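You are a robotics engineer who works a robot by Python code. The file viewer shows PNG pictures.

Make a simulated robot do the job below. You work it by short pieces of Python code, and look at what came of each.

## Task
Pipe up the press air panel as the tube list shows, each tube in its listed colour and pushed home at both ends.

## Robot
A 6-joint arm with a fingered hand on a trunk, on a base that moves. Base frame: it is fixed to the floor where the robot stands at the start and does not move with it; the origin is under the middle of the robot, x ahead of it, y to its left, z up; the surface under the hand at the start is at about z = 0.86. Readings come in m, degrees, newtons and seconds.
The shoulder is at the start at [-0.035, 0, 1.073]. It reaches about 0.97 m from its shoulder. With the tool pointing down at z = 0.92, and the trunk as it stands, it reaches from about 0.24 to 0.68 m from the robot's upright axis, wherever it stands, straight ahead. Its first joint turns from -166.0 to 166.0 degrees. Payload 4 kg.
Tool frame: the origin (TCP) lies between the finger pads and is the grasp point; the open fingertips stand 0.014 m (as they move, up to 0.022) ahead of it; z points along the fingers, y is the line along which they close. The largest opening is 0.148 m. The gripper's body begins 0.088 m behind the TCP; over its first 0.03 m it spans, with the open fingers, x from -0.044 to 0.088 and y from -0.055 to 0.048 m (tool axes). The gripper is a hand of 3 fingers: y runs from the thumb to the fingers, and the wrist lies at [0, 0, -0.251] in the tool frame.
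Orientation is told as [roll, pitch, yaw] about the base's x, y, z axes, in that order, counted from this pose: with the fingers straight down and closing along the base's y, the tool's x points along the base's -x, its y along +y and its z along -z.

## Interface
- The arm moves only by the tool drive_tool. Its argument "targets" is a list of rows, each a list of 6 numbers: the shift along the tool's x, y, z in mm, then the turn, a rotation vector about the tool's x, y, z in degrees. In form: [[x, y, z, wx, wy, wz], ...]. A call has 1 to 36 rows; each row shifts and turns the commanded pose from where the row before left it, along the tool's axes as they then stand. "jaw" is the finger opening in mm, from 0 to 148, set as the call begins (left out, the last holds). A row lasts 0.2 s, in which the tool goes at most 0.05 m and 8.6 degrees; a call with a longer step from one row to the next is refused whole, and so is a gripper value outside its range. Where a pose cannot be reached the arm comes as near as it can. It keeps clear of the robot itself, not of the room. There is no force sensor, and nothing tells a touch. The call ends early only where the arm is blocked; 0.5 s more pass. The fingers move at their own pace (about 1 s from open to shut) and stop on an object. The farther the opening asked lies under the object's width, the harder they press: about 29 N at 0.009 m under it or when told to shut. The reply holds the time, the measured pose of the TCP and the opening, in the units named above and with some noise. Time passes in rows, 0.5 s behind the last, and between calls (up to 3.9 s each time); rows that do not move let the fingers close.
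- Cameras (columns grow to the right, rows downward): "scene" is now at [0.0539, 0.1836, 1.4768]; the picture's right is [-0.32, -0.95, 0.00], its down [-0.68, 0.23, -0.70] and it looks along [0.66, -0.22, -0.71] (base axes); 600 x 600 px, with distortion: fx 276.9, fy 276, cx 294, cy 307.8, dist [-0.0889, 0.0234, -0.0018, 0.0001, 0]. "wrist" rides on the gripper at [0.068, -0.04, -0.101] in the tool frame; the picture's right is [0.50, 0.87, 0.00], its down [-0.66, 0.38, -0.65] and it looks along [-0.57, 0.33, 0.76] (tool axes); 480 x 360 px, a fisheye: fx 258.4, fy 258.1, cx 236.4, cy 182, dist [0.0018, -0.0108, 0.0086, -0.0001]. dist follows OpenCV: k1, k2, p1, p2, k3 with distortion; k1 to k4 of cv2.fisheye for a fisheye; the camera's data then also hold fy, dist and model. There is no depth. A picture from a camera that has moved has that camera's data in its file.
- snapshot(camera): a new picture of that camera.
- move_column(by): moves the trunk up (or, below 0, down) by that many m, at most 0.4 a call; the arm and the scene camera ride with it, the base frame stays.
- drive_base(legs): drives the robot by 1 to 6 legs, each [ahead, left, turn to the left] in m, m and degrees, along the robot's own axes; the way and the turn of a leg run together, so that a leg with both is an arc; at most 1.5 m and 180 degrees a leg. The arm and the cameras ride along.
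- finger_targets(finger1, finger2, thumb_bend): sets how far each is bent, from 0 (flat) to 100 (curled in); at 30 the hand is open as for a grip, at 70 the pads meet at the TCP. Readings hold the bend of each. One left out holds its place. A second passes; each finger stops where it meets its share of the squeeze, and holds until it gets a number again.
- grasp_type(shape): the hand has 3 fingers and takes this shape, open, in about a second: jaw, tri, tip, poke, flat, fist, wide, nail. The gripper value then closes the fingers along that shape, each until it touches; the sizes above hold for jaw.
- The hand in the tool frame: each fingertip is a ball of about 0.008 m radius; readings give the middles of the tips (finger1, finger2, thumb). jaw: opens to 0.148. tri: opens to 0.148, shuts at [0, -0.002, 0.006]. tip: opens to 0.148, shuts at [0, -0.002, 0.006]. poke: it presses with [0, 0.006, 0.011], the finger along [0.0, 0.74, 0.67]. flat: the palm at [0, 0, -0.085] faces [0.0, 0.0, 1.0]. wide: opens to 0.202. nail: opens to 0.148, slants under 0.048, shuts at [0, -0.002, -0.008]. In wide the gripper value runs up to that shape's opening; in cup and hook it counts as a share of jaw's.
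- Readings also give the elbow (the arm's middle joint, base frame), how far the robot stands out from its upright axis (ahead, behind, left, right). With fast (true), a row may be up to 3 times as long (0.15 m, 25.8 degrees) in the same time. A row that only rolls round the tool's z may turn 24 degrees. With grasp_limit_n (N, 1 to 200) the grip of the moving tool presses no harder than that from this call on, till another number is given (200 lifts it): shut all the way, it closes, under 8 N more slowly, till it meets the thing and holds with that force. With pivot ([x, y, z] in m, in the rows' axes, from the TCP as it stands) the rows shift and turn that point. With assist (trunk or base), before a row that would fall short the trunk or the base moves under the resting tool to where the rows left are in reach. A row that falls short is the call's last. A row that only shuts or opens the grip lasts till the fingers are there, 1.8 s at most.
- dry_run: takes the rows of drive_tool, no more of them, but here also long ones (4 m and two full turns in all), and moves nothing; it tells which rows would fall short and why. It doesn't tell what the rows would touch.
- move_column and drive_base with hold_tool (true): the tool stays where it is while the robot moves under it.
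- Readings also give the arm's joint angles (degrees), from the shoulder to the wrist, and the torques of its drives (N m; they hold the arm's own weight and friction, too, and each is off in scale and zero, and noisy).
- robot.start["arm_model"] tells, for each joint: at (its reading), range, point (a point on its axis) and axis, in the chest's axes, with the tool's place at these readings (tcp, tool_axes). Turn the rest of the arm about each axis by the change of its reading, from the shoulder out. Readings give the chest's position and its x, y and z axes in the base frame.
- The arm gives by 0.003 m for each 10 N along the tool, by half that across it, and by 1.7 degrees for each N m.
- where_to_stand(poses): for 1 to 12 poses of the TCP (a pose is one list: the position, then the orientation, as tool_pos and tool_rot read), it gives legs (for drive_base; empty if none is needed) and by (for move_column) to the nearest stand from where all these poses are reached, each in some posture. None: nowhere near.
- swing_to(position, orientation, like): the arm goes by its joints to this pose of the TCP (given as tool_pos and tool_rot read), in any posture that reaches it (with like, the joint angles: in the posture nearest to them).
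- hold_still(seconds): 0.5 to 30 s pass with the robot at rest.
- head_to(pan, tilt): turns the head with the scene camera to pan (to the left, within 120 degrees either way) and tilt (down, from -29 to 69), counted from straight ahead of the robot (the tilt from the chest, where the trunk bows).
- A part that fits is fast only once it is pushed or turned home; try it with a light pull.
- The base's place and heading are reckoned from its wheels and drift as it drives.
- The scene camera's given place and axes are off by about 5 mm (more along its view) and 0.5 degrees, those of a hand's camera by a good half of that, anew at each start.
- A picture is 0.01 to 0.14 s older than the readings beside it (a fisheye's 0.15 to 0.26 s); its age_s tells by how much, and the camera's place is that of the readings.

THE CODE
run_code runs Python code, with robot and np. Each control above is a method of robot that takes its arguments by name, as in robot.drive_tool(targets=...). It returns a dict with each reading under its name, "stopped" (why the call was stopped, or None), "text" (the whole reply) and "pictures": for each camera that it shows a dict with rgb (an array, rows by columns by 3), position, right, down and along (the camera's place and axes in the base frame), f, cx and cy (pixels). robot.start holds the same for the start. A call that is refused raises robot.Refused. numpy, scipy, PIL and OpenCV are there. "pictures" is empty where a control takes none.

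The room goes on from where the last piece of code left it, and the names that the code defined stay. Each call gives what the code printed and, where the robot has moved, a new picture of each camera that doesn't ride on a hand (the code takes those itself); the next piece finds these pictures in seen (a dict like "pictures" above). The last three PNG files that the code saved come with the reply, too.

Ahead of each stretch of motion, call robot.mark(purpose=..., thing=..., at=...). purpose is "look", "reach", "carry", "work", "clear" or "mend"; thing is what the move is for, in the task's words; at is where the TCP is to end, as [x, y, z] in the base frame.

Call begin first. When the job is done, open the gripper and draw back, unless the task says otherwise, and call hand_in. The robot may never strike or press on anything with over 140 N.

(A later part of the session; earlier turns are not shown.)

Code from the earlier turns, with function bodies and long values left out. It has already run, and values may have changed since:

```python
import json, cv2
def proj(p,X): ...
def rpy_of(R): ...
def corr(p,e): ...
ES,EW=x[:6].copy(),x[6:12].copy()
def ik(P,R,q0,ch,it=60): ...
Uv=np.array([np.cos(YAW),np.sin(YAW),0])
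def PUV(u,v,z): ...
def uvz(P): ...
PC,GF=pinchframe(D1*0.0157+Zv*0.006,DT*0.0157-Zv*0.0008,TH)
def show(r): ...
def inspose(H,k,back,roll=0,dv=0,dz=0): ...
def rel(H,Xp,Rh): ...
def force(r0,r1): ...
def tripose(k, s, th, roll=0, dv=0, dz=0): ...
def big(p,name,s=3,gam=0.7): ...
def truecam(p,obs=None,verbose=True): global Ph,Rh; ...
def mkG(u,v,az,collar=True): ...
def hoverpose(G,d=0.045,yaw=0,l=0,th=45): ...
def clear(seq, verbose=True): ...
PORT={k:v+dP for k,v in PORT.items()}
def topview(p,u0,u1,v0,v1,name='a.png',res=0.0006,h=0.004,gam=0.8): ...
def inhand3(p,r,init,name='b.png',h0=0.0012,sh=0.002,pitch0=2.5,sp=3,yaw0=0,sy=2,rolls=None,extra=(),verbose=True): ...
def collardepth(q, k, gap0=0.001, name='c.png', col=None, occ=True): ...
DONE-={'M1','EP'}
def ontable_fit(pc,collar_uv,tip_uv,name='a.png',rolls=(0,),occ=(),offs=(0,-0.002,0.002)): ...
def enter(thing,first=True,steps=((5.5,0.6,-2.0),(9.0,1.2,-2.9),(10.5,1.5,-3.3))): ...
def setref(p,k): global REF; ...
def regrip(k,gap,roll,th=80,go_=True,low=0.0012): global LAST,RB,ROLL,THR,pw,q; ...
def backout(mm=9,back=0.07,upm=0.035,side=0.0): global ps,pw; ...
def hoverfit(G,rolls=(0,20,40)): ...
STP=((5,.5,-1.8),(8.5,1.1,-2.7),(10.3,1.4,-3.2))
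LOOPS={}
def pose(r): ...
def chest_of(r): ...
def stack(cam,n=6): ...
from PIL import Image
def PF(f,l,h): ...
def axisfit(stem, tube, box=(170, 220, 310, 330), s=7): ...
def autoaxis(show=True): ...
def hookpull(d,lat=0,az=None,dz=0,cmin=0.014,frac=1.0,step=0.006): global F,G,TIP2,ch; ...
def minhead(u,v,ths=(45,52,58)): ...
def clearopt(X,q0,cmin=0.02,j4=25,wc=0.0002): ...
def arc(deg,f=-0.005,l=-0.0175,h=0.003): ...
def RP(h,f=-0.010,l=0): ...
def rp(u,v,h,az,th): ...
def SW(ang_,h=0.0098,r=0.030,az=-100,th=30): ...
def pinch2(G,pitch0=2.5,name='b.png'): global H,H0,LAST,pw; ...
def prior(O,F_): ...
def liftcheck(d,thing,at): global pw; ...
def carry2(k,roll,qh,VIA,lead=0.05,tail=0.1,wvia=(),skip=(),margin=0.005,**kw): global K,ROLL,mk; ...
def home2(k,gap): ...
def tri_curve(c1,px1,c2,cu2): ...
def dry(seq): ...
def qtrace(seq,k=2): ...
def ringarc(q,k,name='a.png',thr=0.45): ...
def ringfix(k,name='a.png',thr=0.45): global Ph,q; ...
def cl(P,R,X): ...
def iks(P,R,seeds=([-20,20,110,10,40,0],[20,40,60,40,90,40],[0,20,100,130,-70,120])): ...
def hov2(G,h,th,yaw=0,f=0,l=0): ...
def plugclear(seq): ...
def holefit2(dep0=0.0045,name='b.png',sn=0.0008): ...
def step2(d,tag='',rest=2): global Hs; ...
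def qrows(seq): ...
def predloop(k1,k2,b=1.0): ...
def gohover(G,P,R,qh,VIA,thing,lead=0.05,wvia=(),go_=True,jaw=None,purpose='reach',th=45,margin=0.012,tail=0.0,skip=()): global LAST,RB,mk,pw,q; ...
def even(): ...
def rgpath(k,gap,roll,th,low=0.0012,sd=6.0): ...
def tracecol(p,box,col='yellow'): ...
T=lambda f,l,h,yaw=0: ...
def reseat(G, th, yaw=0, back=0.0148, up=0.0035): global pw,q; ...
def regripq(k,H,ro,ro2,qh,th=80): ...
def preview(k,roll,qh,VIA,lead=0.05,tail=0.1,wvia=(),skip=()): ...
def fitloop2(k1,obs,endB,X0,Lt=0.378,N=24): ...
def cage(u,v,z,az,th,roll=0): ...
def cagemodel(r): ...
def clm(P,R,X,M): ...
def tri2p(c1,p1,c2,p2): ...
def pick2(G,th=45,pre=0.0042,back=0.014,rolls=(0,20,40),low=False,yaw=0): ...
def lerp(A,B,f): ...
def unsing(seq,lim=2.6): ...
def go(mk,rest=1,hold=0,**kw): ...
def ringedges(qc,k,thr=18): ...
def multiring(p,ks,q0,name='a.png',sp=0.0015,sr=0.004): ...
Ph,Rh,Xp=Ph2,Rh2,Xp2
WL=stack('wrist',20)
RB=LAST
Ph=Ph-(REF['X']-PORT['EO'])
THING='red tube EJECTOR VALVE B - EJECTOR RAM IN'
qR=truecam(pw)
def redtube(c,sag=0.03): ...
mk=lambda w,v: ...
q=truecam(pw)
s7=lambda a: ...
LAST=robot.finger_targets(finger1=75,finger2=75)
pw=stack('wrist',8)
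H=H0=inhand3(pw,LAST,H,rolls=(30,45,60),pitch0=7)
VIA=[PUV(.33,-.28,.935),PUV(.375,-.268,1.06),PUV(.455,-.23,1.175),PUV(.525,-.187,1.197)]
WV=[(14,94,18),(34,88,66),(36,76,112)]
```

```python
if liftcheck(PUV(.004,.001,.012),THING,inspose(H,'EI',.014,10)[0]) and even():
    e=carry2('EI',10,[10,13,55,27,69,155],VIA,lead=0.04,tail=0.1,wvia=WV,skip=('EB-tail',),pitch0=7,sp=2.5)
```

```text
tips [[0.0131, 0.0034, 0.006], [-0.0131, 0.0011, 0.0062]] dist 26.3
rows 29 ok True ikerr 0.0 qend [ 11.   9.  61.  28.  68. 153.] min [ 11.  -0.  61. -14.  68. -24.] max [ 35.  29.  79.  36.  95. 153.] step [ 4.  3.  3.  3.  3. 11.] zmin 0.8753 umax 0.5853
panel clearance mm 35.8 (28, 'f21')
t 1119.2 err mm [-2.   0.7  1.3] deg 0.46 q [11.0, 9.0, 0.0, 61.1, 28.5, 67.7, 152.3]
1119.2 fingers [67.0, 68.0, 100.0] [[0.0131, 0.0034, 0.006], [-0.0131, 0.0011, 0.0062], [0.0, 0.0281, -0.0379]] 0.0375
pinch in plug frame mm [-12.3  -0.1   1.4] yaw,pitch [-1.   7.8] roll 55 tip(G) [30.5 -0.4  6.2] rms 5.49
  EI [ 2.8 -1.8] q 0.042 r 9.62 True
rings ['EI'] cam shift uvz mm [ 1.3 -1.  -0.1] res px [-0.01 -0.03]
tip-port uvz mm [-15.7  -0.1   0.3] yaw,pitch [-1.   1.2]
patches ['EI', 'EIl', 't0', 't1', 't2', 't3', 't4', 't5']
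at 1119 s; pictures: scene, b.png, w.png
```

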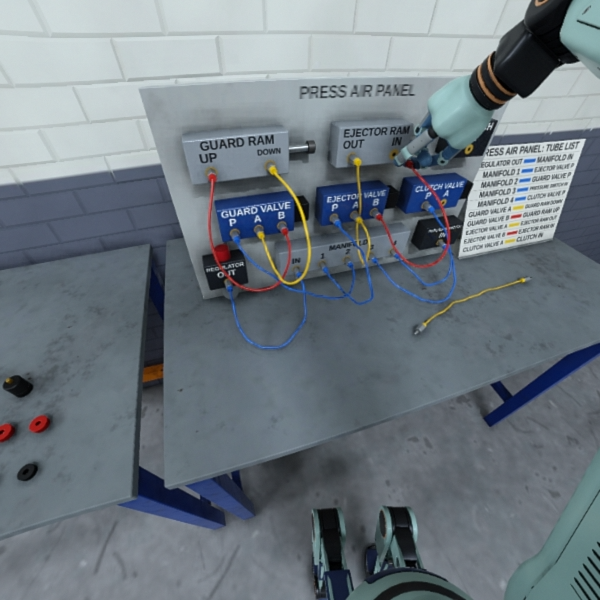

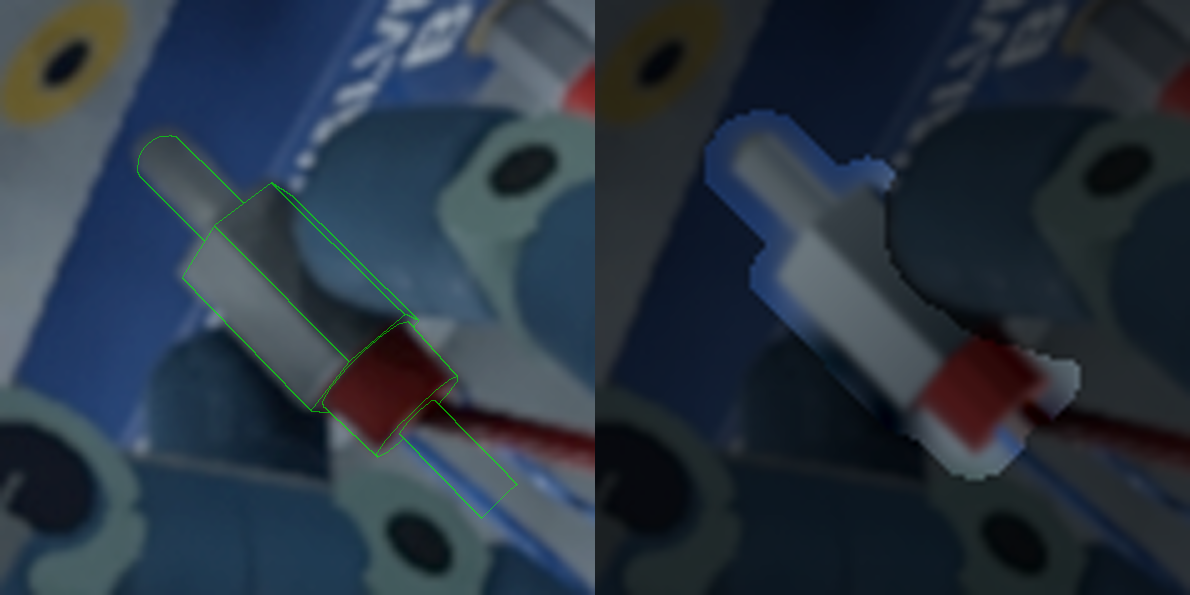

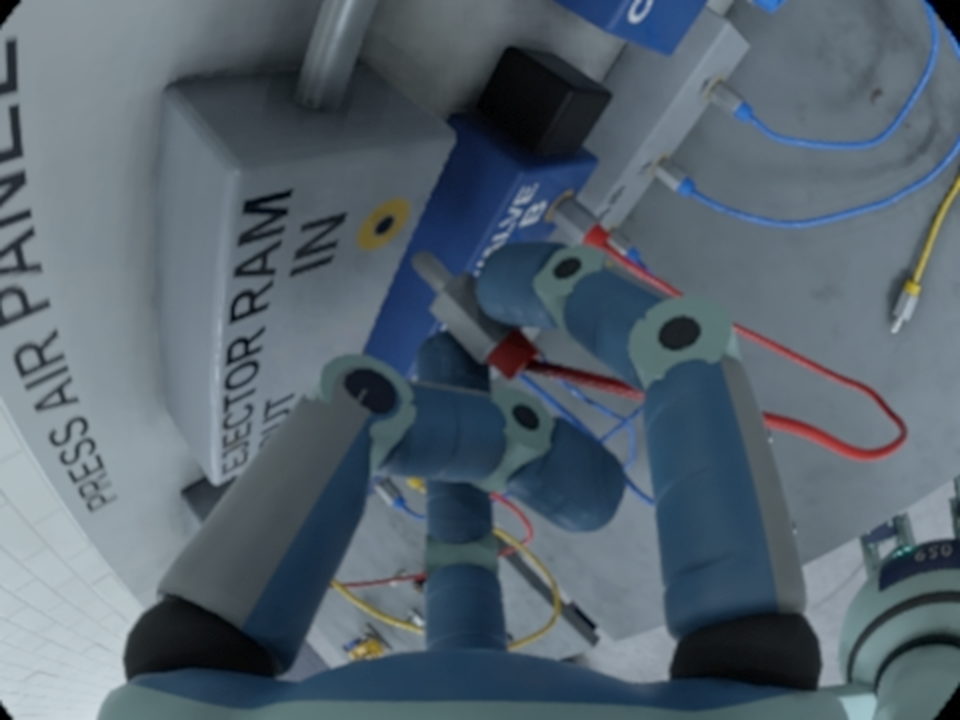

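```python
Ph=Ph-PUV(-0.3,-0.6,0.55)*1e-3; Xp=Rh.T@(PORT['EI']-Ph); setref(WL,'EI'); rel(H,Xp,Rh)
dep=enter(THING,steps=STP); print(dep)
```

```text
patches ['EI', 'EIl', 't0', 't1', 't2', 't3', 't4', 't5']
tip-port uvz mm [-15.4   0.5  -0.3] yaw,pitch [-1.   1.2]
t 1120.3 err mm [-0.7  0.4  1.1] deg 0.41 q [10.3, 13.5, 0.0, 53.5, 27.5, 71.6, 154.0]
mouth hand [ 0.4 -0.5  1. ] collar shift fwd,side [0.1 0.1] cc 0.996 depth 0.5 F [-0.4  0.2  1.2]
t 1121.4 err mm [-1.  -1.2 -0.2] deg 0.1 q [10.1, 14.4, 0.0, 52.1, 27.3, 72.0, 154.5]
5 hand [ 4.4 -0.   0.7] collar shift fwd,side [-0.6 -0.2] cc 0.981 depth 3.8 F [ 1.7 -0.6  0.3]
t 1122.7 err mm [-0.6  0.8  1.6] deg 0.1 q [9.8, 15.1, 0.0, 50.8, 27.0, 72.3, 155.0]
8.5 hand [ 7.9 -0.2  1.1] collar shift fwd,side [-1.2 -0.4] cc 0.979 depth 6.7 F [ 2.3 -0.   0.5]
6.650251205868875
at 1123 s; pictures: scene, a.png
```

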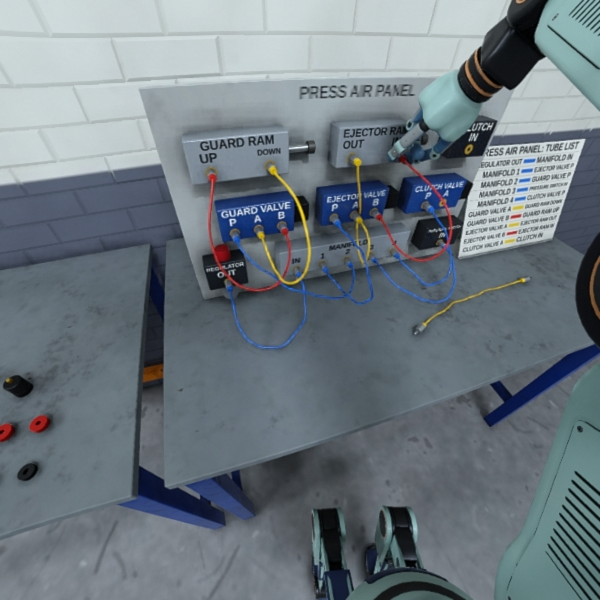

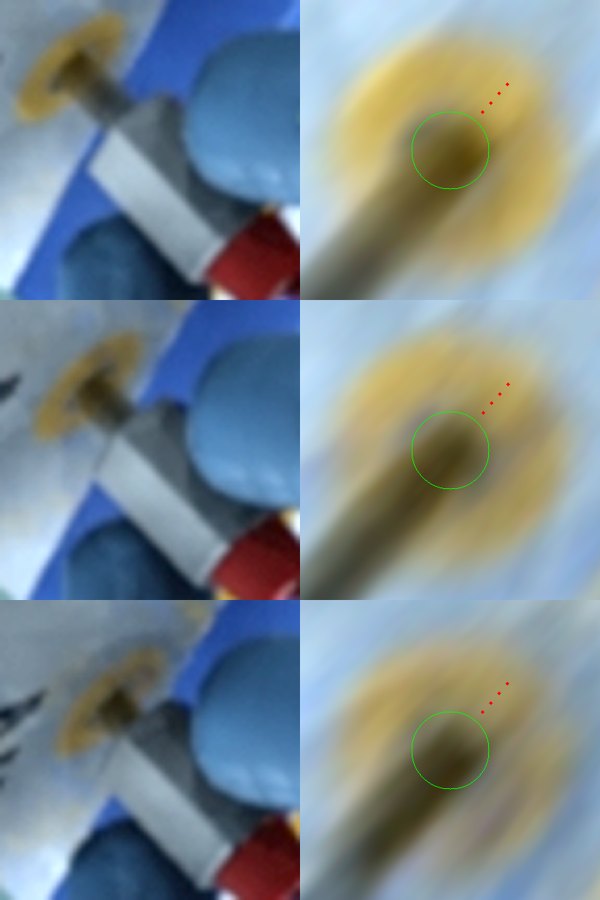

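```python
gap=0.0141-dep/1000
regrip('EI',gap,10,th=79); show(LAST); ringfix('EI'); f=collardepth(q,'EI',gap0=gap,name='b.png'); big(pw,'w.png',2)
```

```text
t 1126.3 err mm [-1.1 -2.5 -1.1] deg 0.2 q [13.3, -5.0, 0.0, 105.8, 107.6, 33.8, 76.3]
rings [] true-read uvz mm [-0.1 -1.6 -0.1] deg 0.16
P3 [-39.3  -1.6  -0. ]
1126.3 jaw [62.0, 62.0, 62.0] [[0.0201, 0.0106, 0.006], [-0.021, 0.0126, 0.0062], [0.0003, -0.0237, 0.0056]] 0.0313
30 ring centre v,z mm [1.25 0.59] rms 0.19
P3 [-39.3  -2.8  -0.6]
EI gap mm 6.8 off [ 0.1 -0.4] rms 6.9
at 1126 s; pictures: scene, a.png, b.png, w.png
```

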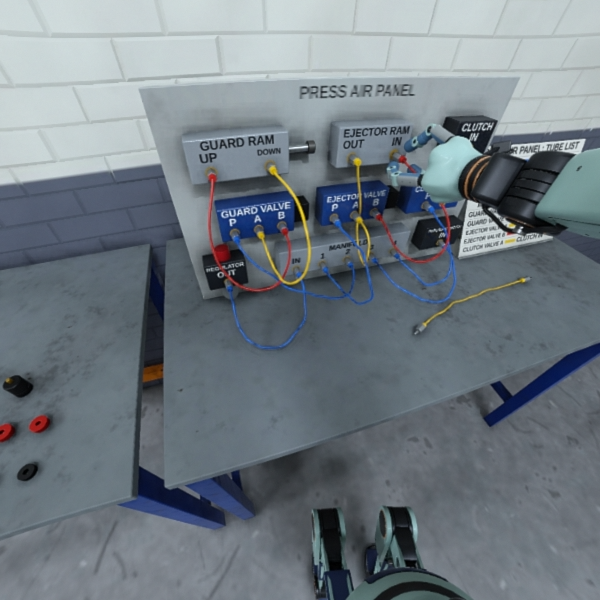

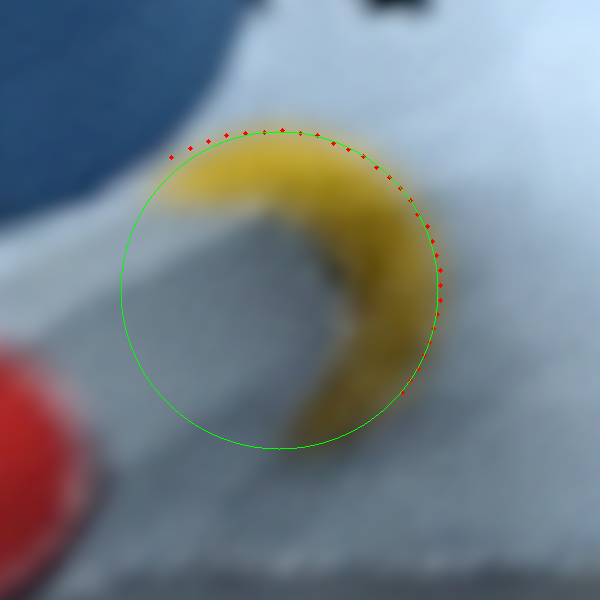

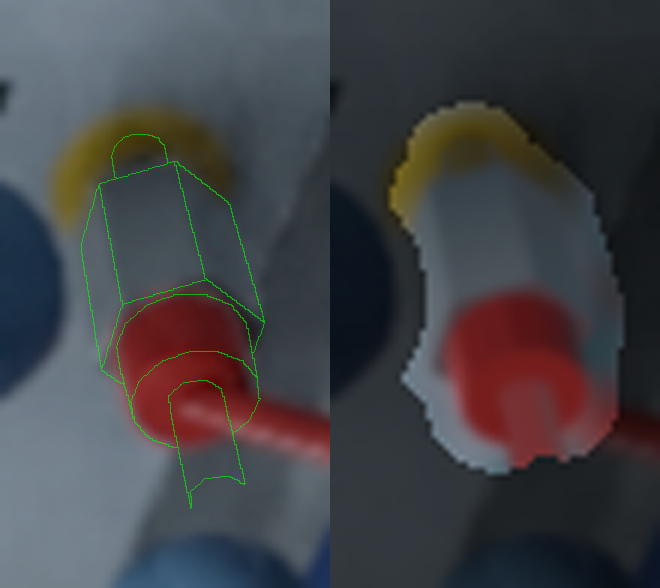

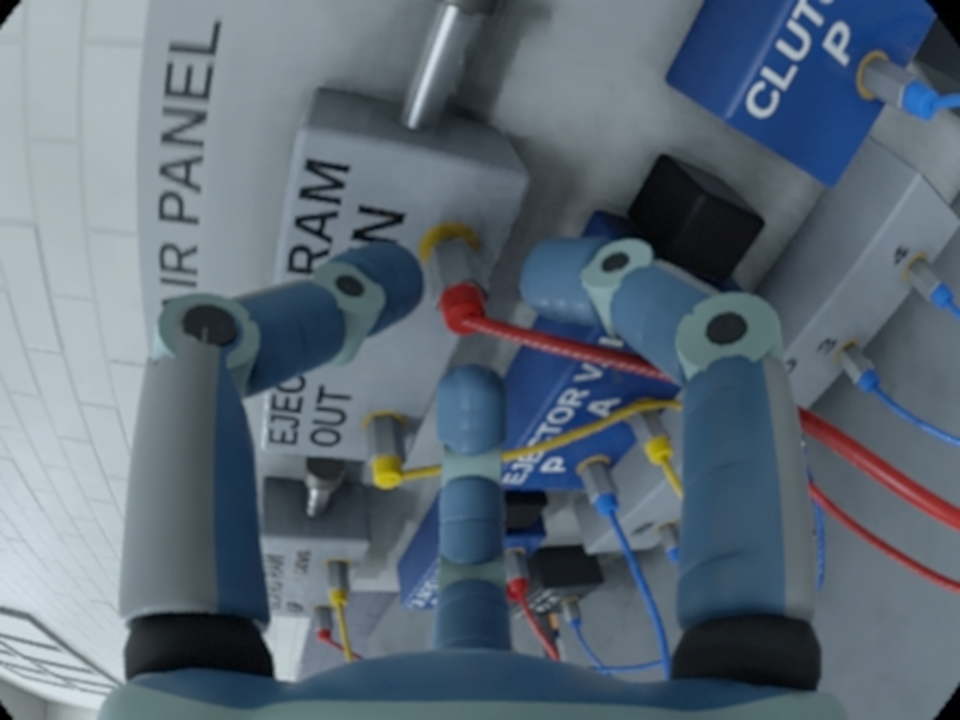

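```python
f=home2('EI',0.0068); print(f); f=collardepth(q,'EI',gap0=.001,name='a.png')
```

```text
trim [ 2.7  3.  -0.5]
1127.6 jaw [67.0, 68.0, 67.0] [[0.0106, 0.0071, 0.0064], [-0.0103, 0.0061, 0.0054], [-0.0005, -0.0139, 0.0061]] 0.0097
F [0.7 0.1 0.1] P3 [-37.7   1.9  -0.7] tips u [-38.6 -39.5 -35. ]
1129.9 jaw [70.0, 71.0, 68.0] [[0.0056, 0.0063, 0.0045], [-0.0054, 0.0032, 0.0039], [0.0, -0.0058, 0.0035]] 0.0078
F [27.2  0.   4.6] P3 [-33.3   0.9   1.8] tips u [-36.  -36.  -34.6]
[27.2  0.   4.6]
EI gap mm 1.1 off [0.2 0.4] rms 3.6
at 1130 s; pictures: scene, b.png, c.png, a.png
```

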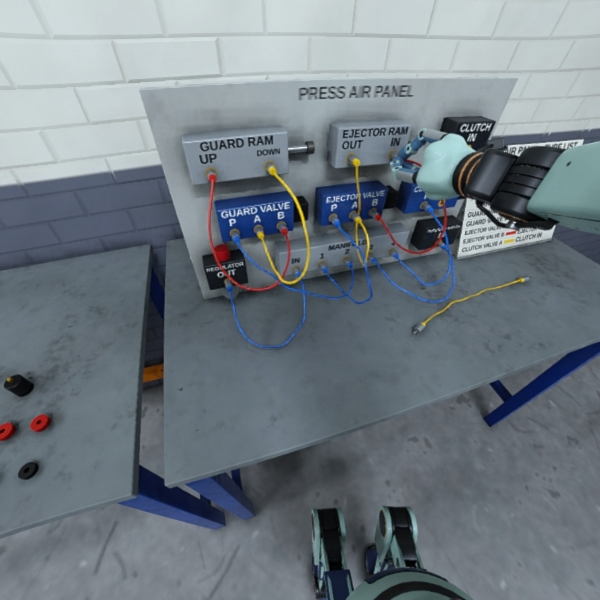

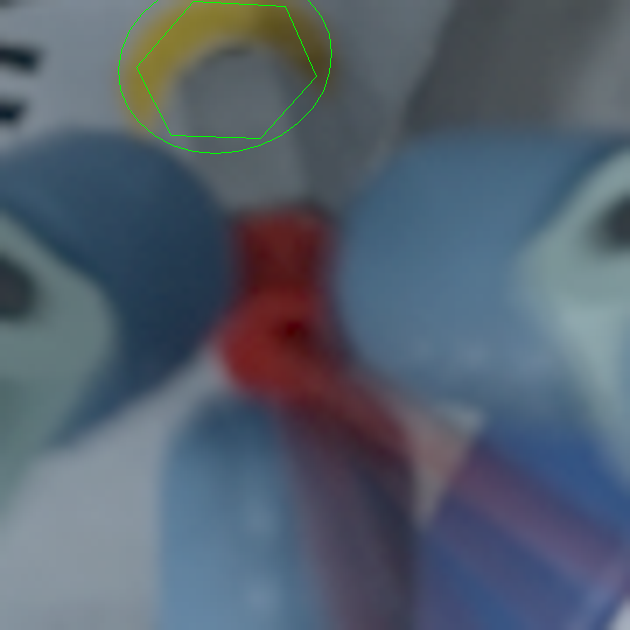

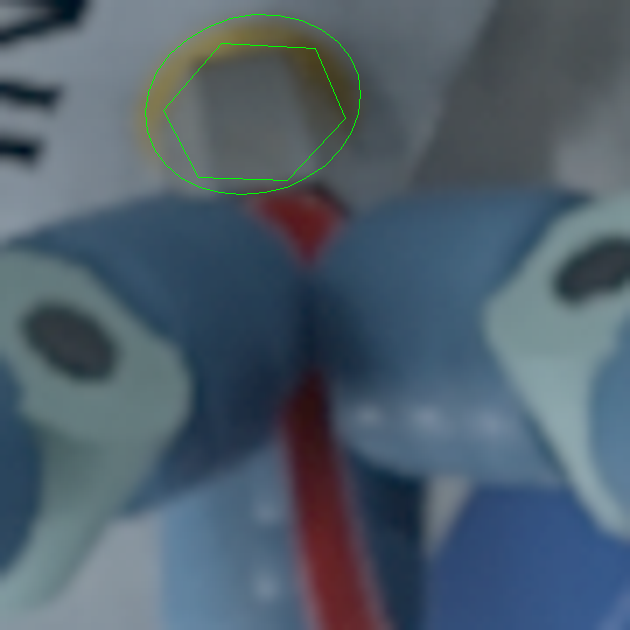

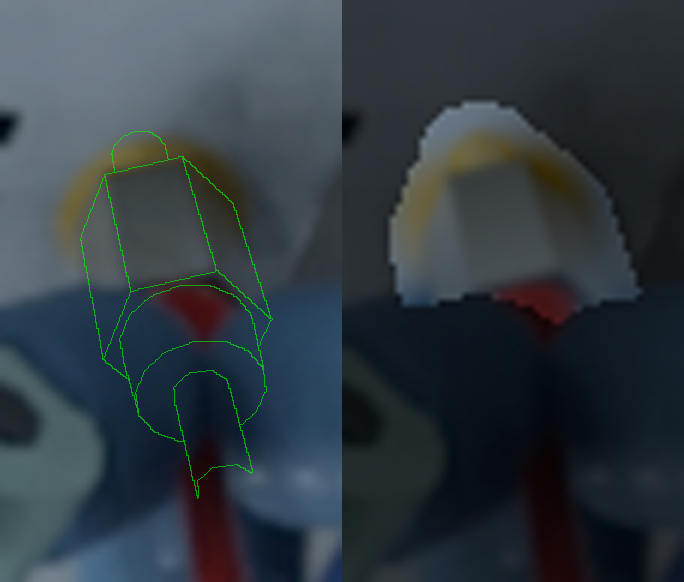

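```python
pw=stack('wrist',12); q=truecam(pw); ringfix('EI',thr=0.45); f=collardepth(q,'EI',gap0=.0005,name='b.png'); big(pw,'w.png',2)
```

```text
rings [] true-read uvz mm [-1.3 -1.8 -1.2] deg 0.13
19 ring centre v,z mm [0.86 0.41] rms 0.06
P3 [-33.3   0.    1.4]
EI gap mm 0.4 off [0.  0.1] rms 3.6
at 1130 s; pictures: a.png, b.png, w.png
```

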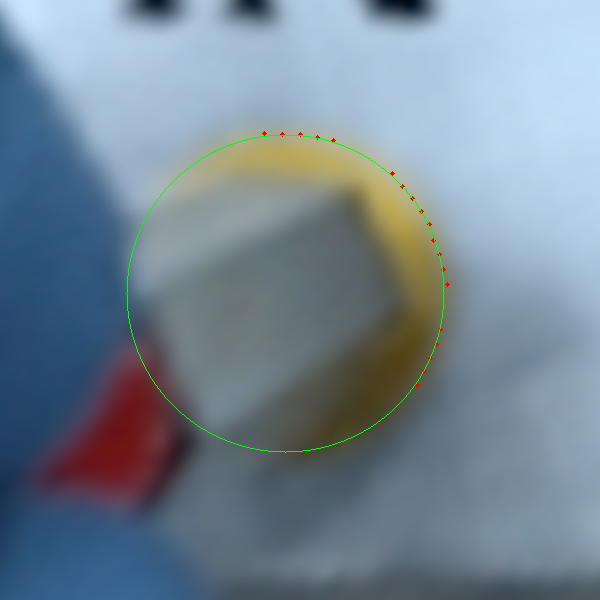

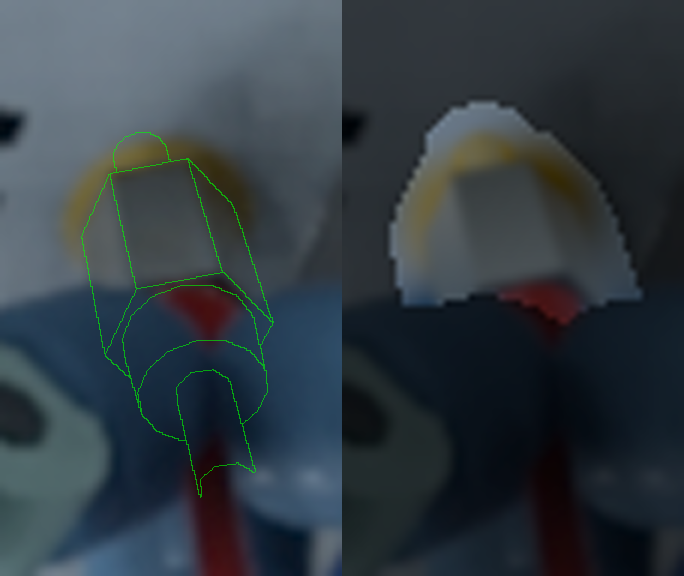

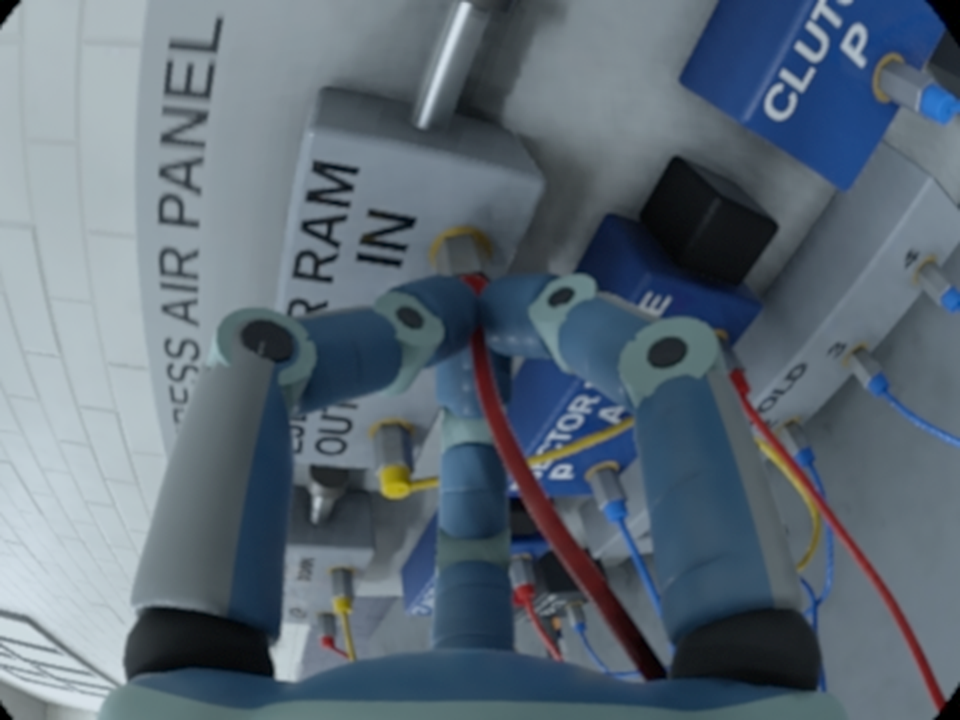

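```python
DONE.add('EI'); backout(9,back=.08,upm=.06); q=truecam(pw); show(LAST)
ps=stack('scene',8); cs_=corr(ps,ES); topview(ps,0.24,0.62,-0.72,-0.10,name='a.png',res=0.0006)
Image.fromarray(cv2.resize(ps['rgb'][130:340,340:550],None,fx=4,fy=4,interpolation=cv2.INTER_CUBIC)).save('b.png'); pw=stack('wrist',6); q=truecam(pw); big(pw,'w.png',2)
```

```text
unloaded F [6.8 1.3 5.1]
t 1132.9 err mm [2.9 1.9 0. ] deg 0.22 q [22.3, -15.0, 0.0, 107.3, 93.4, 41.1, 92.7]
rings ['CA'] true-read uvz mm [-1.7 -1.3 -0.3] deg 0.22
1132.9 jaw [61.0, 61.0, 61.0] [[0.0218, 0.0129, 0.0064], [-0.0207, 0.0127, 0.0059], [-0.0001, -0.0245, 0.0055]] 0.0342
rings ['CA'] true-read uvz mm [-1.7 -1.3 -0.3] deg 0.22
at 1133 s; pictures: scene, a.png, b.png, w.png
```

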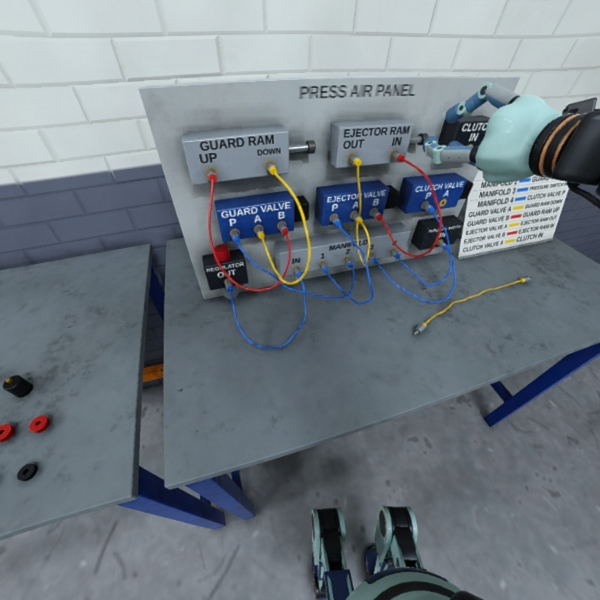

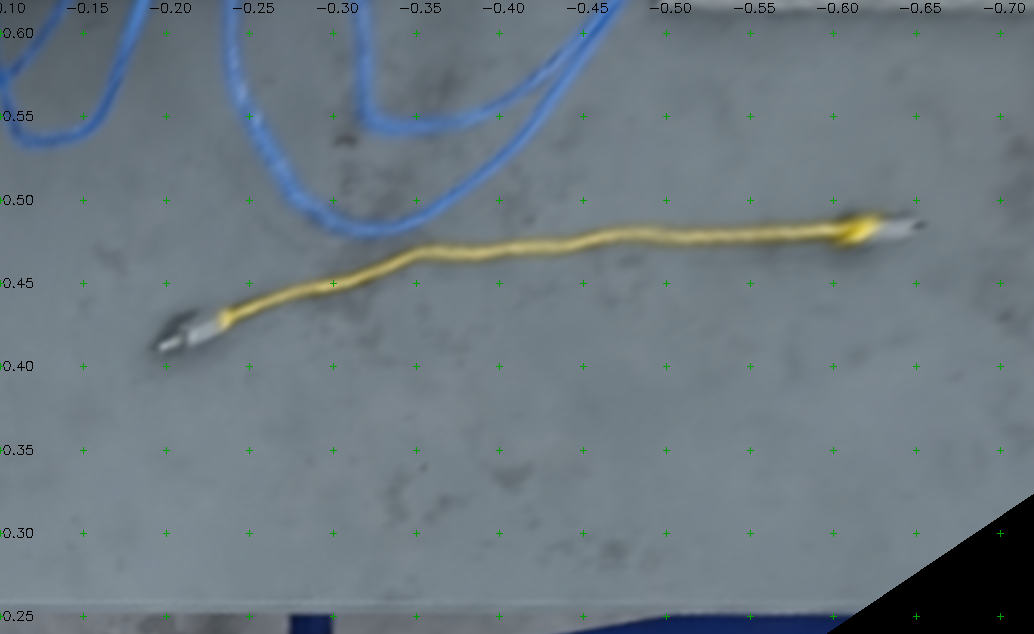

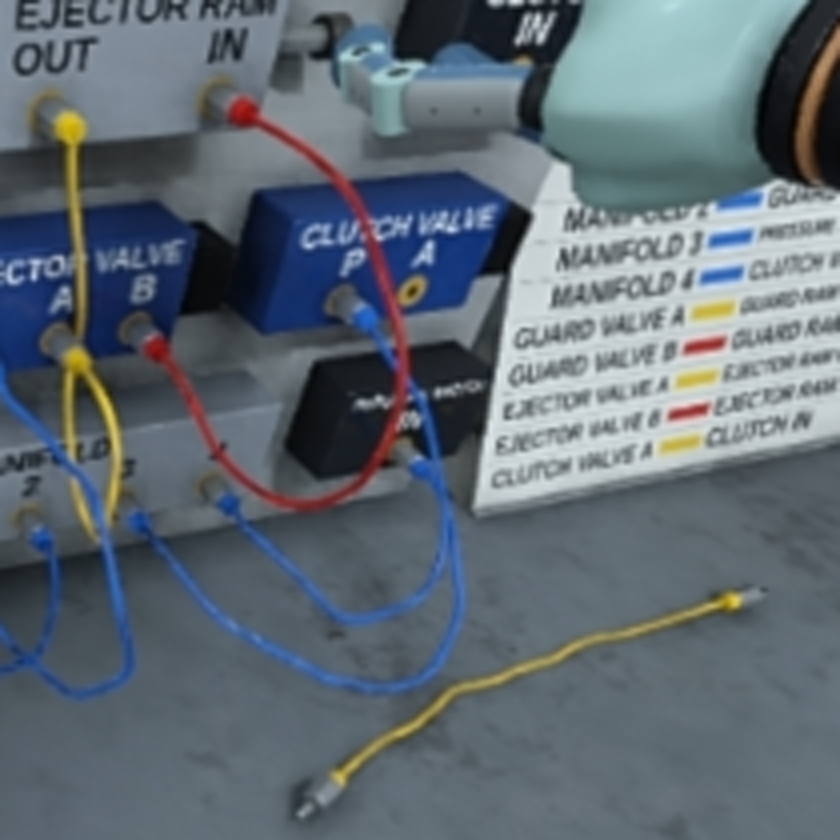

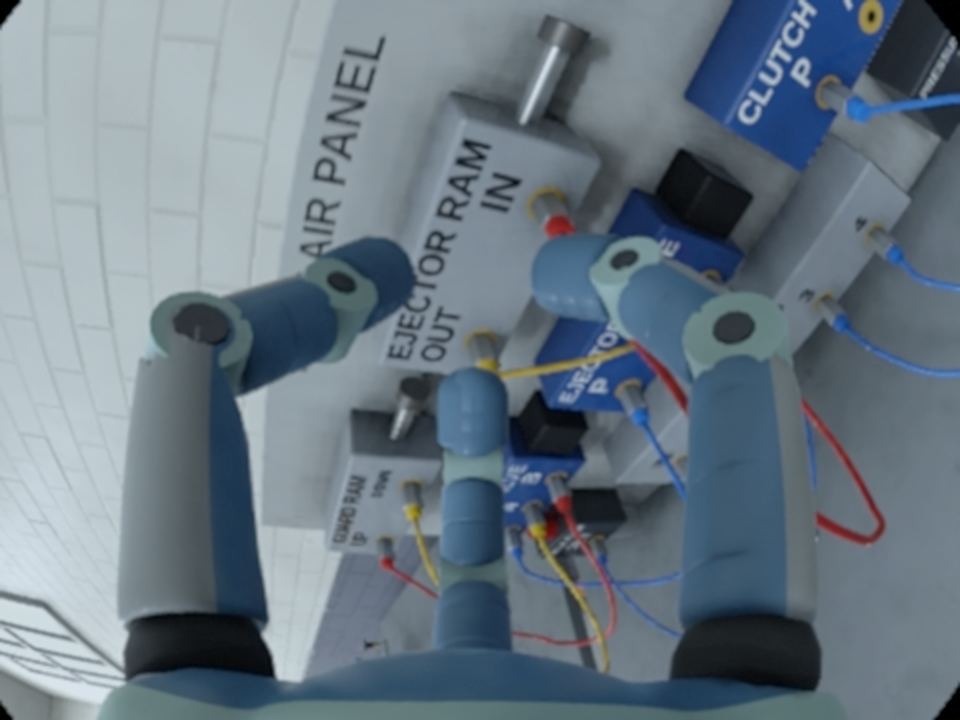

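```python
LOOPS.pop('EB-tail',None); COL='yellow'; THING='yellow tube CLUTCH VALVE A - CLUTCH IN'
s4=lambda a:(np.array(a,float)+.5)/4-.5+[340,130]
sc=s4([(158,350),(185,395),(215,452),(255,492),(305,508),(350,490),(385,450),(402,385),(396,320),(375,245),(345,190),(300,148),(250,116)])
wr=np.array([(805,403),(835,440),(865,490),(883,525),(870,541),(840,535),(820,520)],float)/2; wr3=np.array([(688,408),(665,375),(637,343)],float)/2
X=fitloop2('EB',[(cs_,sc),(q,wr),(q,wr3)],PORT['EI']-Uv*0.029,[PUV(.53,-.155,1.03),PUV(.46,-.16,1.02),PUV(.45,-.165,1.09),PUV(.52,-.17,1.16)]); LOOPS['EB-EI']=LOOPS.pop('EB-tail'); print(uvz(X)[::2].round(3).tolist())
sc=s4([(138,522),(175,570),(215,620),(270,655),(330,682),(390,690),(435,675),(460,620),(455,550),(440,490),(422,468)])
wr=np.array([(843,326),(870,350),(910,368),(958,373)],float)/2; wrR=np.array([(720,268),(750,288),(800,297),(860,288),(915,262),(942,215),(930,150),(895,105),(860,70),(835,52)],float)/2
X=fitloop2('M3',[(cs_,sc),(q,wr),(qR,wrR)],PORT['PS']-Uv*0.029,[PUV(.53,-.19,.915),PUV(.48,-.25,.88),PUV(.49,-.33,.88),PUV(.54,-.37,.92)]); LOOPS['M3-PS']=LOOPS.pop('M3-tail'); print(uvz(X)[::2].round(3).tolist())
G=mkG(.427,-.232,112); G=ontable_fit(cs_,proj(cs_,G['O']-G['a']*0.026)[0],proj(cs_,G['O']+G['a']*0.014)[0],name='b.png')
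J=cv2.resize(ps['rgb'][130:340,340:550],None,fx=4,fy=4,interpolation=cv2.INTER_CUBIC).copy()
for k_,L_ in LOOPS.items(): cv2.polylines(J,[((proj(cs_,L_)-[340,130]+.5)*4).astype(np.int32)],False,(0,255,0),1)
J2=cv2.resize(pw['rgb'],None,fx=2,fy=2,interpolation=cv2.INTER_CUBIC).copy()
for k_,L_ in LOOPS.items(): cv2.polylines(J2,[((proj(q,L_)+.5)*2).astype(np.int32)],False,(0,255,0),1)
Image.fromarray(np.concatenate([J[:720],J2],1)).save('a.png')
for th in (41,38,35):
  for yaw in (0,-8):
    for d in (0,.045):
        P,R=hoverpose(G,d,th=th,yaw=yaw); print(th,yaw,d,iks(P,R)[0],round(clear([(P,R)],False),3),{k:cl(P,R,L_) for k,L_ in LOOPS.items() if cl(P,R,L_)[0]<45})
for u,v in ((.48,-.61),(.42,-.60),(.38,-.56)):
    for az in (-75,-90,-120): P,R=hoverpose(mkG(u,v,az),0,th=39); print(u,v,az,iks(P,R))
```

```text
[[0.59, -0.155, 1.062], [0.557, -0.154, 1.054], [0.525, -0.154, 1.045], [0.491, -0.157, 1.043], [0.46, -0.162, 1.053], [0.443, -0.155, 1.073], [0.44, -0.171, 1.093], [0.447, -0.173, 1.124], [0.468, -0.174, 1.149], [0.494, -0.173, 1.169], [0.526, -0.173, 1.18], [0.559, -0.173, 1.183], [0.592, -0.172, 1.182]]
[[0.59, -0.172, 0.942], [0.561, -0.177, 0.934], [0.537, -0.19, 0.919], [0.517, -0.21, 0.905], [0.5, -0.234, 0.893], [0.487, -0.261, 0.883], [0.477, -0.29, 0.876], [0.475, -0.321, 0.881], [0.484, -0.344, 0.899], [0.506, -0.365, 0.909], [0.533, -0.376, 0.922], [0.561, -0.384, 0.935], [0.592, -0.387, 0.942]]
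O uvz [ 0.4166 -0.2043  0.8683] az 113.4 init az 112.0 roll 7 rms 6.7
41 0 0 [20, 39, 63, 23, 104, 27] 0.083 {'M3-PS': (7, 'f1'), 'M4-CP': (42, 'f1')}
41 0 0.045 [22, 43, 50, 24, 113, 29] 0.071 {'M3-PS': (24, 'f1'), 'M4-CP': (34, 'f1')}
41 -8 0 [22, 37, 67, 27, 100, 31] 0.093 {'M3-PS': (8, 'f1'), 'M4-CP': (44, 'f1')}
41 -8 0.045 [24, 40, 56, 27, 108, 33] 0.085 {'M3-PS': (27, 'f1'), 'M4-CP': (38, 'f1')}
38 0 0 [20, 37, 66, 22, 100, 27] 0.087 {'M3-PS': (9, 'f1'), 'M4-CP': (44, 'f1')}
38 0 0.045 [21, 40, 54, 22, 109, 29] 0.076 {'M3-PS': (26, 'f1'), 'M4-CP': (37, 'f1')}
38 -8 0 [21, 35, 70, 26, 97, 31] 0.095 {'M3-PS': (9, 'f1')}
38 -8 0.045 [23, 37, 59, 26, 105, 33] 0.087 {'M3-PS': (29, 'f1'), 'M4-CP': (41, 'f1')}
35 0 0 [19, 34, 68, 21, 97, 27] 0.091 {'M3-PS': (11, 'f1'), 'EB-EI': (42, 'cam')}
35 0 0.045 [21, 37, 58, 21, 105, 28] 0.081 {'M3-PS': (29, 'f1'), 'M4-CP': (41, 'f1')}
35 -8 0 [21, 33, 72, 24, 94, 31] 0.097 {'M3-PS': (11, 'f1')}
35 -8 0.045 [22, 35, 62, 24, 101, 33] 0.09 {'M3-PS': (32, 'f1'), 'M4-CP': (44, 'f1')}
0.48 -0.61 -75 [[30, 48, 45, -18, 43, -140], [30, 48, 45, 162, -43, 40]]
0.48 -0.61 -90 [[28, 57, 28, -26, 59, -124], [28, 57, 28, 154, -59, 56]]
0.48 -0.61 -120 None
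0.42 -0.6 -75 [[34, 38, 65, -19, 32, -140], [34, 38, 65, 161, -32, 40]]
0.42 -0.6 -90 [[31, 42, 57, -29, 44, -119], [31, 42, 57, 151, -44, 61]]
0.42 -0.6 -120 None
0.38 -0.56 -75 [[34, 29, 82, -24, 25, -134], [34, 29, 82, 156, -25, 46]]
0.38 -0.56 -90 [[31, 32, 77, -35, 37, -112], [31, 32, 77, 145, -37, 68]]
0.38 -0.56 -120 [[28, 43, 55, -36, 66, -90], [28, 43, 55, 144, -66, 90]]
at 1133 s; pictures: b.png, a.png
```

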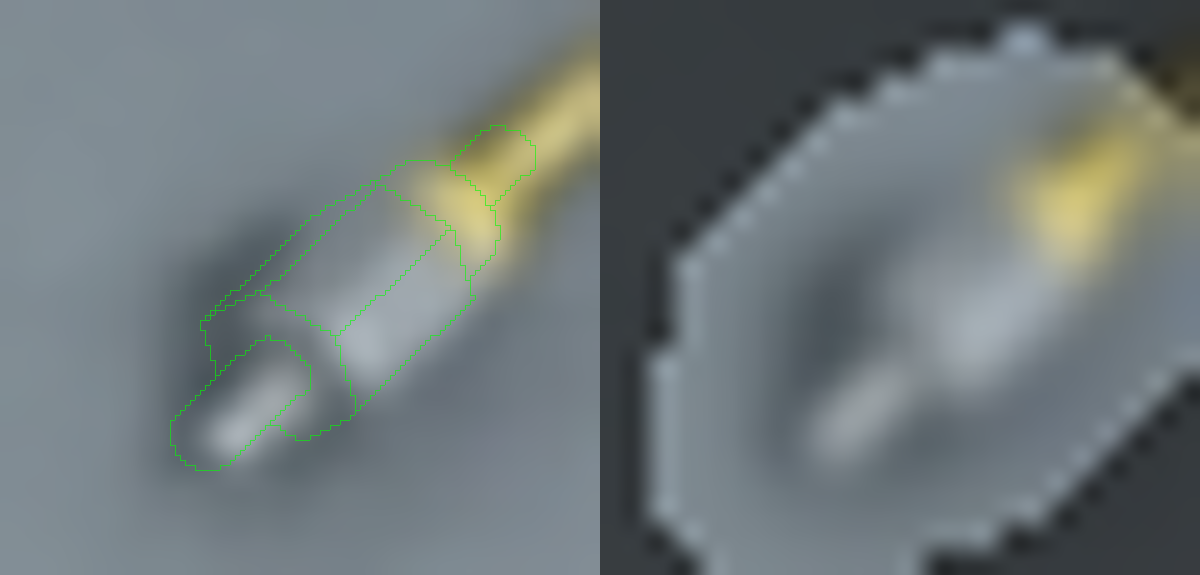

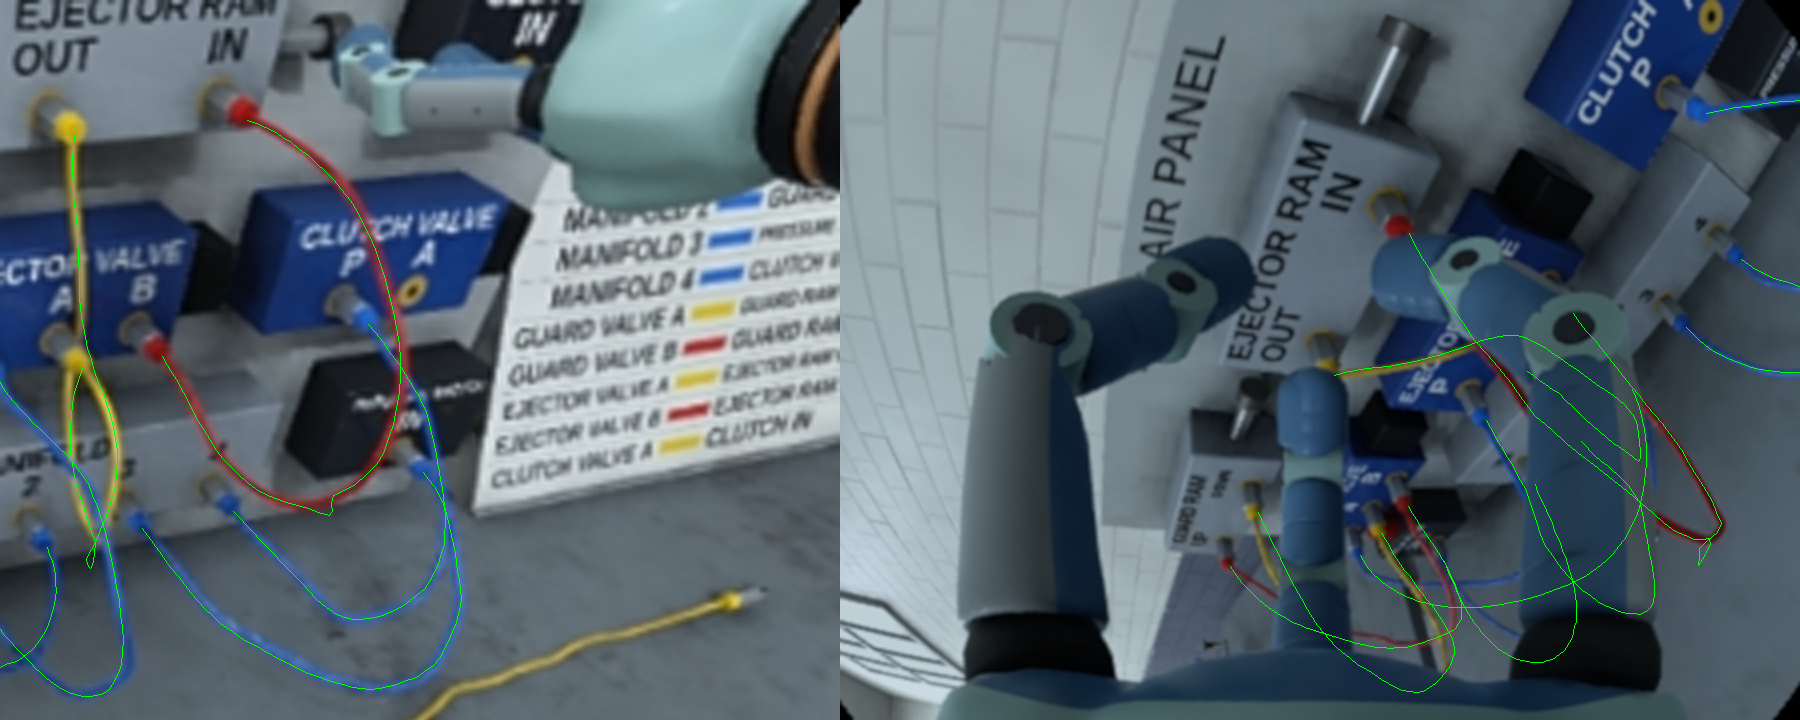

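```python
for k in ('CA','CI'):
  for ro in (-10,0,10,20):
    P,R=inspose(H,k,-0.007,ro); r_=iks(P,R); 
    if not r_: print(k,ro,None); continue
    print(k,ro,r_[0],{k_:cl(P,R,L_) for k_,L_ in LOOPS.items() if cl(P,R,L_)[0]<40})
    for ro2,th in ((ro,78),(ro+20,72)):
        P,R=tripose(k,0.03,th,ro2)
        print('    tri',ro2,th,regripq(k,H,ro,ro2,r_[0],th)[2:],{k_:cl(P,R,L_) for k_,L_ in LOOPS.items() if cl(P,R,L_)[0]<40})
P,R=hoverpose(G,.042,th=38); print(uvz(P+R@PC), uvz(pose(LAST)[0]+pose(LAST)[1]@PC))
VIA=[PUV(.46,-.29,1.19),PUV(.425,-.29,1.02)]
gohover(G,P,R,[21,40,54,22,109,29],VIA,THING,lead=0.0,tail=0.12,th=38,go_=False)
```

```text
CA -10 [19, 21, 62, 23, 52, 132] {'M4-CP': (6, 'f2')}
    tri -10 78 ([29, 15, 99, 113, 48, 44], 'J5', np.float64(23.0), np.float64(113.0), '|J6|min', np.float64(35.0), 'J7', np.float64(44.0), np.float64(132.0), 'step', np.float64(4.0)) {'M4-CP': (0, 'f2')}
    tri 10 72 ([31, 17, 92, 98, 50, 77], 'J5', np.float64(23.0), np.float64(98.0), '|J6|min', np.float64(44.0), 'J7', np.float64(77.0), np.float64(132.0), 'step', np.float64(3.0)) {'M4-CP': (5, 'f2')}
CA 0 [23, 26, 54, 31, 62, 133] {'M4-CP': (9, 'f2')}
    tri 0 78 ([30, 16, 97, 111, 50, 56], 'J5', np.float64(31.0), np.float64(111.0), '|J6|min', np.float64(43.0), 'J7', np.float64(56.0), np.float64(133.0), 'step', np.float64(3.0)) {'M4-CP': (1, 'f2')}
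    tri 20 72 ([32, 19, 90, 97, 54, 87], 'J5', np.float64(31.0), np.float64(97.0), '|J6|min', np.float64(52.0), 'J7', np.float64(87.0), np.float64(133.0), 'step', np.float64(2.0)) {'M4-CP': (7, 'f2')}
CA 10 [25, 32, 44, 38, 72, 136] {'M4-CP': (13, 'f2')}
    tri 10 78 ([30, 17, 96, 109, 53, 67], 'J5', np.float64(38.0), np.float64(109.0), '|J6|min', np.float64(49.0), 'J7', np.float64(67.0), np.float64(136.0), 'step', np.float64(3.0)) {'M4-CP': (3, 'f2')}
    tri 30 72 ([32, 20, 88, 96, 58, 97], 'J5', np.float64(38.0), np.float64(96.0), '|J6|min', np.float64(58.0), 'J7', np.float64(97.0), np.float64(136.0), 'step', np.float64(2.0)) {'M4-CP': (10, 'f2')}
CA 20 [28, 39, 33, 45, 81, 142] {'M4-CP': (16, 'f2')}
    tri 20 78 ([31, 18, 94, 107, 55, 78], 'J5', np.float64(45.0), np.float64(107.0), '|J6|min', np.float64(54.0), 'J7', np.float64(78.0), np.float64(142.0), 'step', np.float64(3.0)) {'M4-CP': (6, 'f2')}
    tri 40 72 ([33, 22, 87, 97, 62, 106], 'J5', np.float64(45.0), np.float64(97.0), '|J6|min', np.float64(62.0), 'J7', np.float64(106.0), np.float64(142.0), 'step', np.float64(2.0)) {'M4-CP': (14, 'f2')}
CI -10 None
CI 0 None
CI 10 None
CI 20 None
[ 0.4317 -0.2391  0.9053] [ 0.5108 -0.1777  1.2361]
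rows 22 ok True ikerr 0.0 qend [ 21.  40.  55.  22. 108.  28.] min [ 21. -15.  54.  22.  41.  28.] max [ 40.  40. 107.  93. 108.  93.] step [4. 4. 4. 4. 4. 4.] zmin 0.8961 umax 0.5443
panel clearance mm 76.8 (21, 'body')
loop M3-PS 24 mm (21, 'f1', [0.493, -0.248, 0.888])
loop M4-CP 37 mm (21, 'f1', [0.528, -0.275, 0.907])
loops 0.024
0 [ 23. -15. 107.  92.  42.  92.] [ 0.508 -0.184  1.236] az -5 el 33
2 [ 31. -12. 103.  85.  49.  86.] [ 0.491 -0.228  1.229] az 4 el 29
4 [37. -8. 97. 77. 57. 78.] [ 0.473 -0.27   1.213] az 15 el 22
6 [40. -3. 91. 69. 64. 71.] [ 0.461 -0.29   1.192] az 25 el 12
8 [40.  1. 86. 61. 72. 64.] [ 0.452 -0.292  1.163] az 37 el 3
10 [39.  7. 81. 53. 79. 57.] [ 0.442 -0.292  1.12 ] az 49 el -5
12 [37. 13. 75. 46. 86. 50.] [ 0.433 -0.291  1.073] az 62 el -10
14 [34. 20. 69. 39. 93. 43.] [ 0.426 -0.29   1.03 ] az 76 el -14
16 [ 31.  27.  62.  31. 100.  37.] [ 0.423 -0.286  0.994] az 91 el -15
18 [ 26.  33.  55.  24. 106.  30.] [ 0.424 -0.273  0.96 ] az 106 el -13
20 [ 22.  39.  55.  22. 108.  28.] [ 0.43  -0.245  0.913] az 113 el -8
21 [ 21.  40.  55.  22. 108.  28.] [ 0.432 -0.239  0.905] az 113 el -7
at 1133 s; pictures: scene
```

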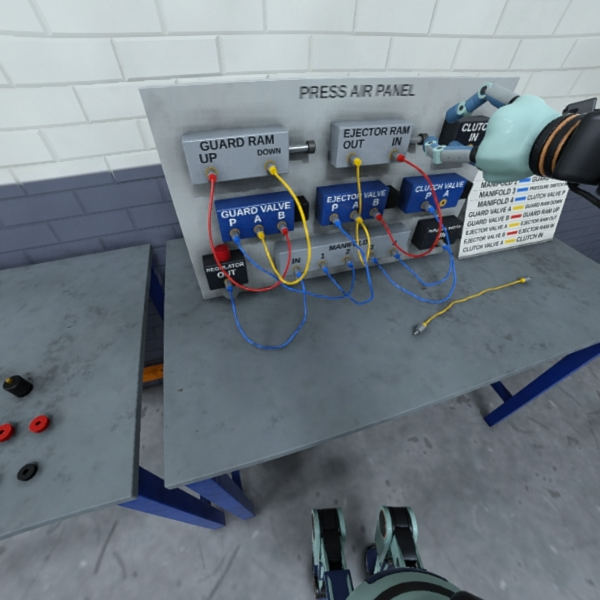

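```python
ch=chest_of(LAST); print(ch)
for ro in (-40,-30,-20,-10,0,10):
    P,R=inspose(H,'CI',-0.008,ro); qq,e=ik(P,R,[15,20,40,10,60,150],ch,300); print(ro,qq.round(),round(e,4))
P,R=inspose(H,'CI',-0.008,0)
print(robot.where_to_stand(poses=[list(map(float,np.r_[P,rpy_of(R)]))]))
```

```text
(array([-0.0683,  0.0019,  0.9684]), array([[ 0.9776,  0.    ,  0.2106],
       [ 0.    ,  1.    ,  0.    ],
       [-0.2106,  0.    ,  0.9776]]))
-40 [ 11.  14.  60. -11.  44. 143.] 0.0
-30 [ 15.  18.  50.   1.  54. 139.] 0.0
-20 [ 18.  25.  37.  11.  66. 138.] 0.0
-10 [ 22.  38.   9.  19.  85. 144.] 0.0064
0 [ 25.  43.   2.  28.  93. 149.] 0.0259
10 [ 28.  45.   1.  36.  97. 153.] 0.0429
{'stopped': None, 'text': 'legs: [[0.075, 0.0, 0.0]]\nby: 0.2', 'legs': [[0.075, 0.0, 0.0]], 'by': 0.2, 'pictures': {}}
at 1133 s; pictures: scene
```

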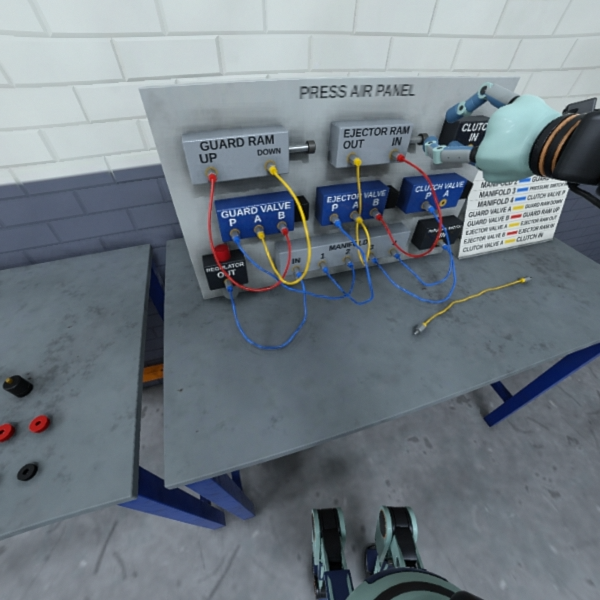

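```python
P,R=hoverpose(G,.042,th=38)
if gohover(G,P,R,[21,40,54,22,109,29],VIA,THING,lead=0.0,tail=0.12,th=38): G=hoverfit(G)
```

```text
rows 22 ok True ikerr 0.0 qend [ 21.  40.  55.  22. 108.  28.] min [ 21. -15.  54.  22.  41.  28.] max [ 40.  40. 107.  93. 108.  93.] step [4. 4. 4. 4. 4. 4.] zmin 0.8961 umax 0.5443
panel clearance mm 76.8 (21, 'body')
loop M3-PS 24 mm (21, 'f1', [0.493, -0.248, 0.888])
loop M4-CP 37 mm (21, 'f1', [0.528, -0.275, 0.907])
loops 0.024
t 1137.8 err mm [ 0.  -3.8 -0.8] deg 0.58 q [21.2, 39.5, 0.0, 54.4, 21.7, 108.2, 28.4]
rings [] true-read uvz mm [1.6 0.9 1.3] deg 0.25
O uvz [ 0.4161 -0.2048  0.8676] az 113.4 init az 113.0 roll 33 rms 6.2
tips in plug frame (fwd,left,up) [[-44.0, -17.7, 35.6], [-43.7, 19.2, 35.7]] hand yaw vs plug -0.2
at 1139 s; pictures: scene, w.png, a.png
```

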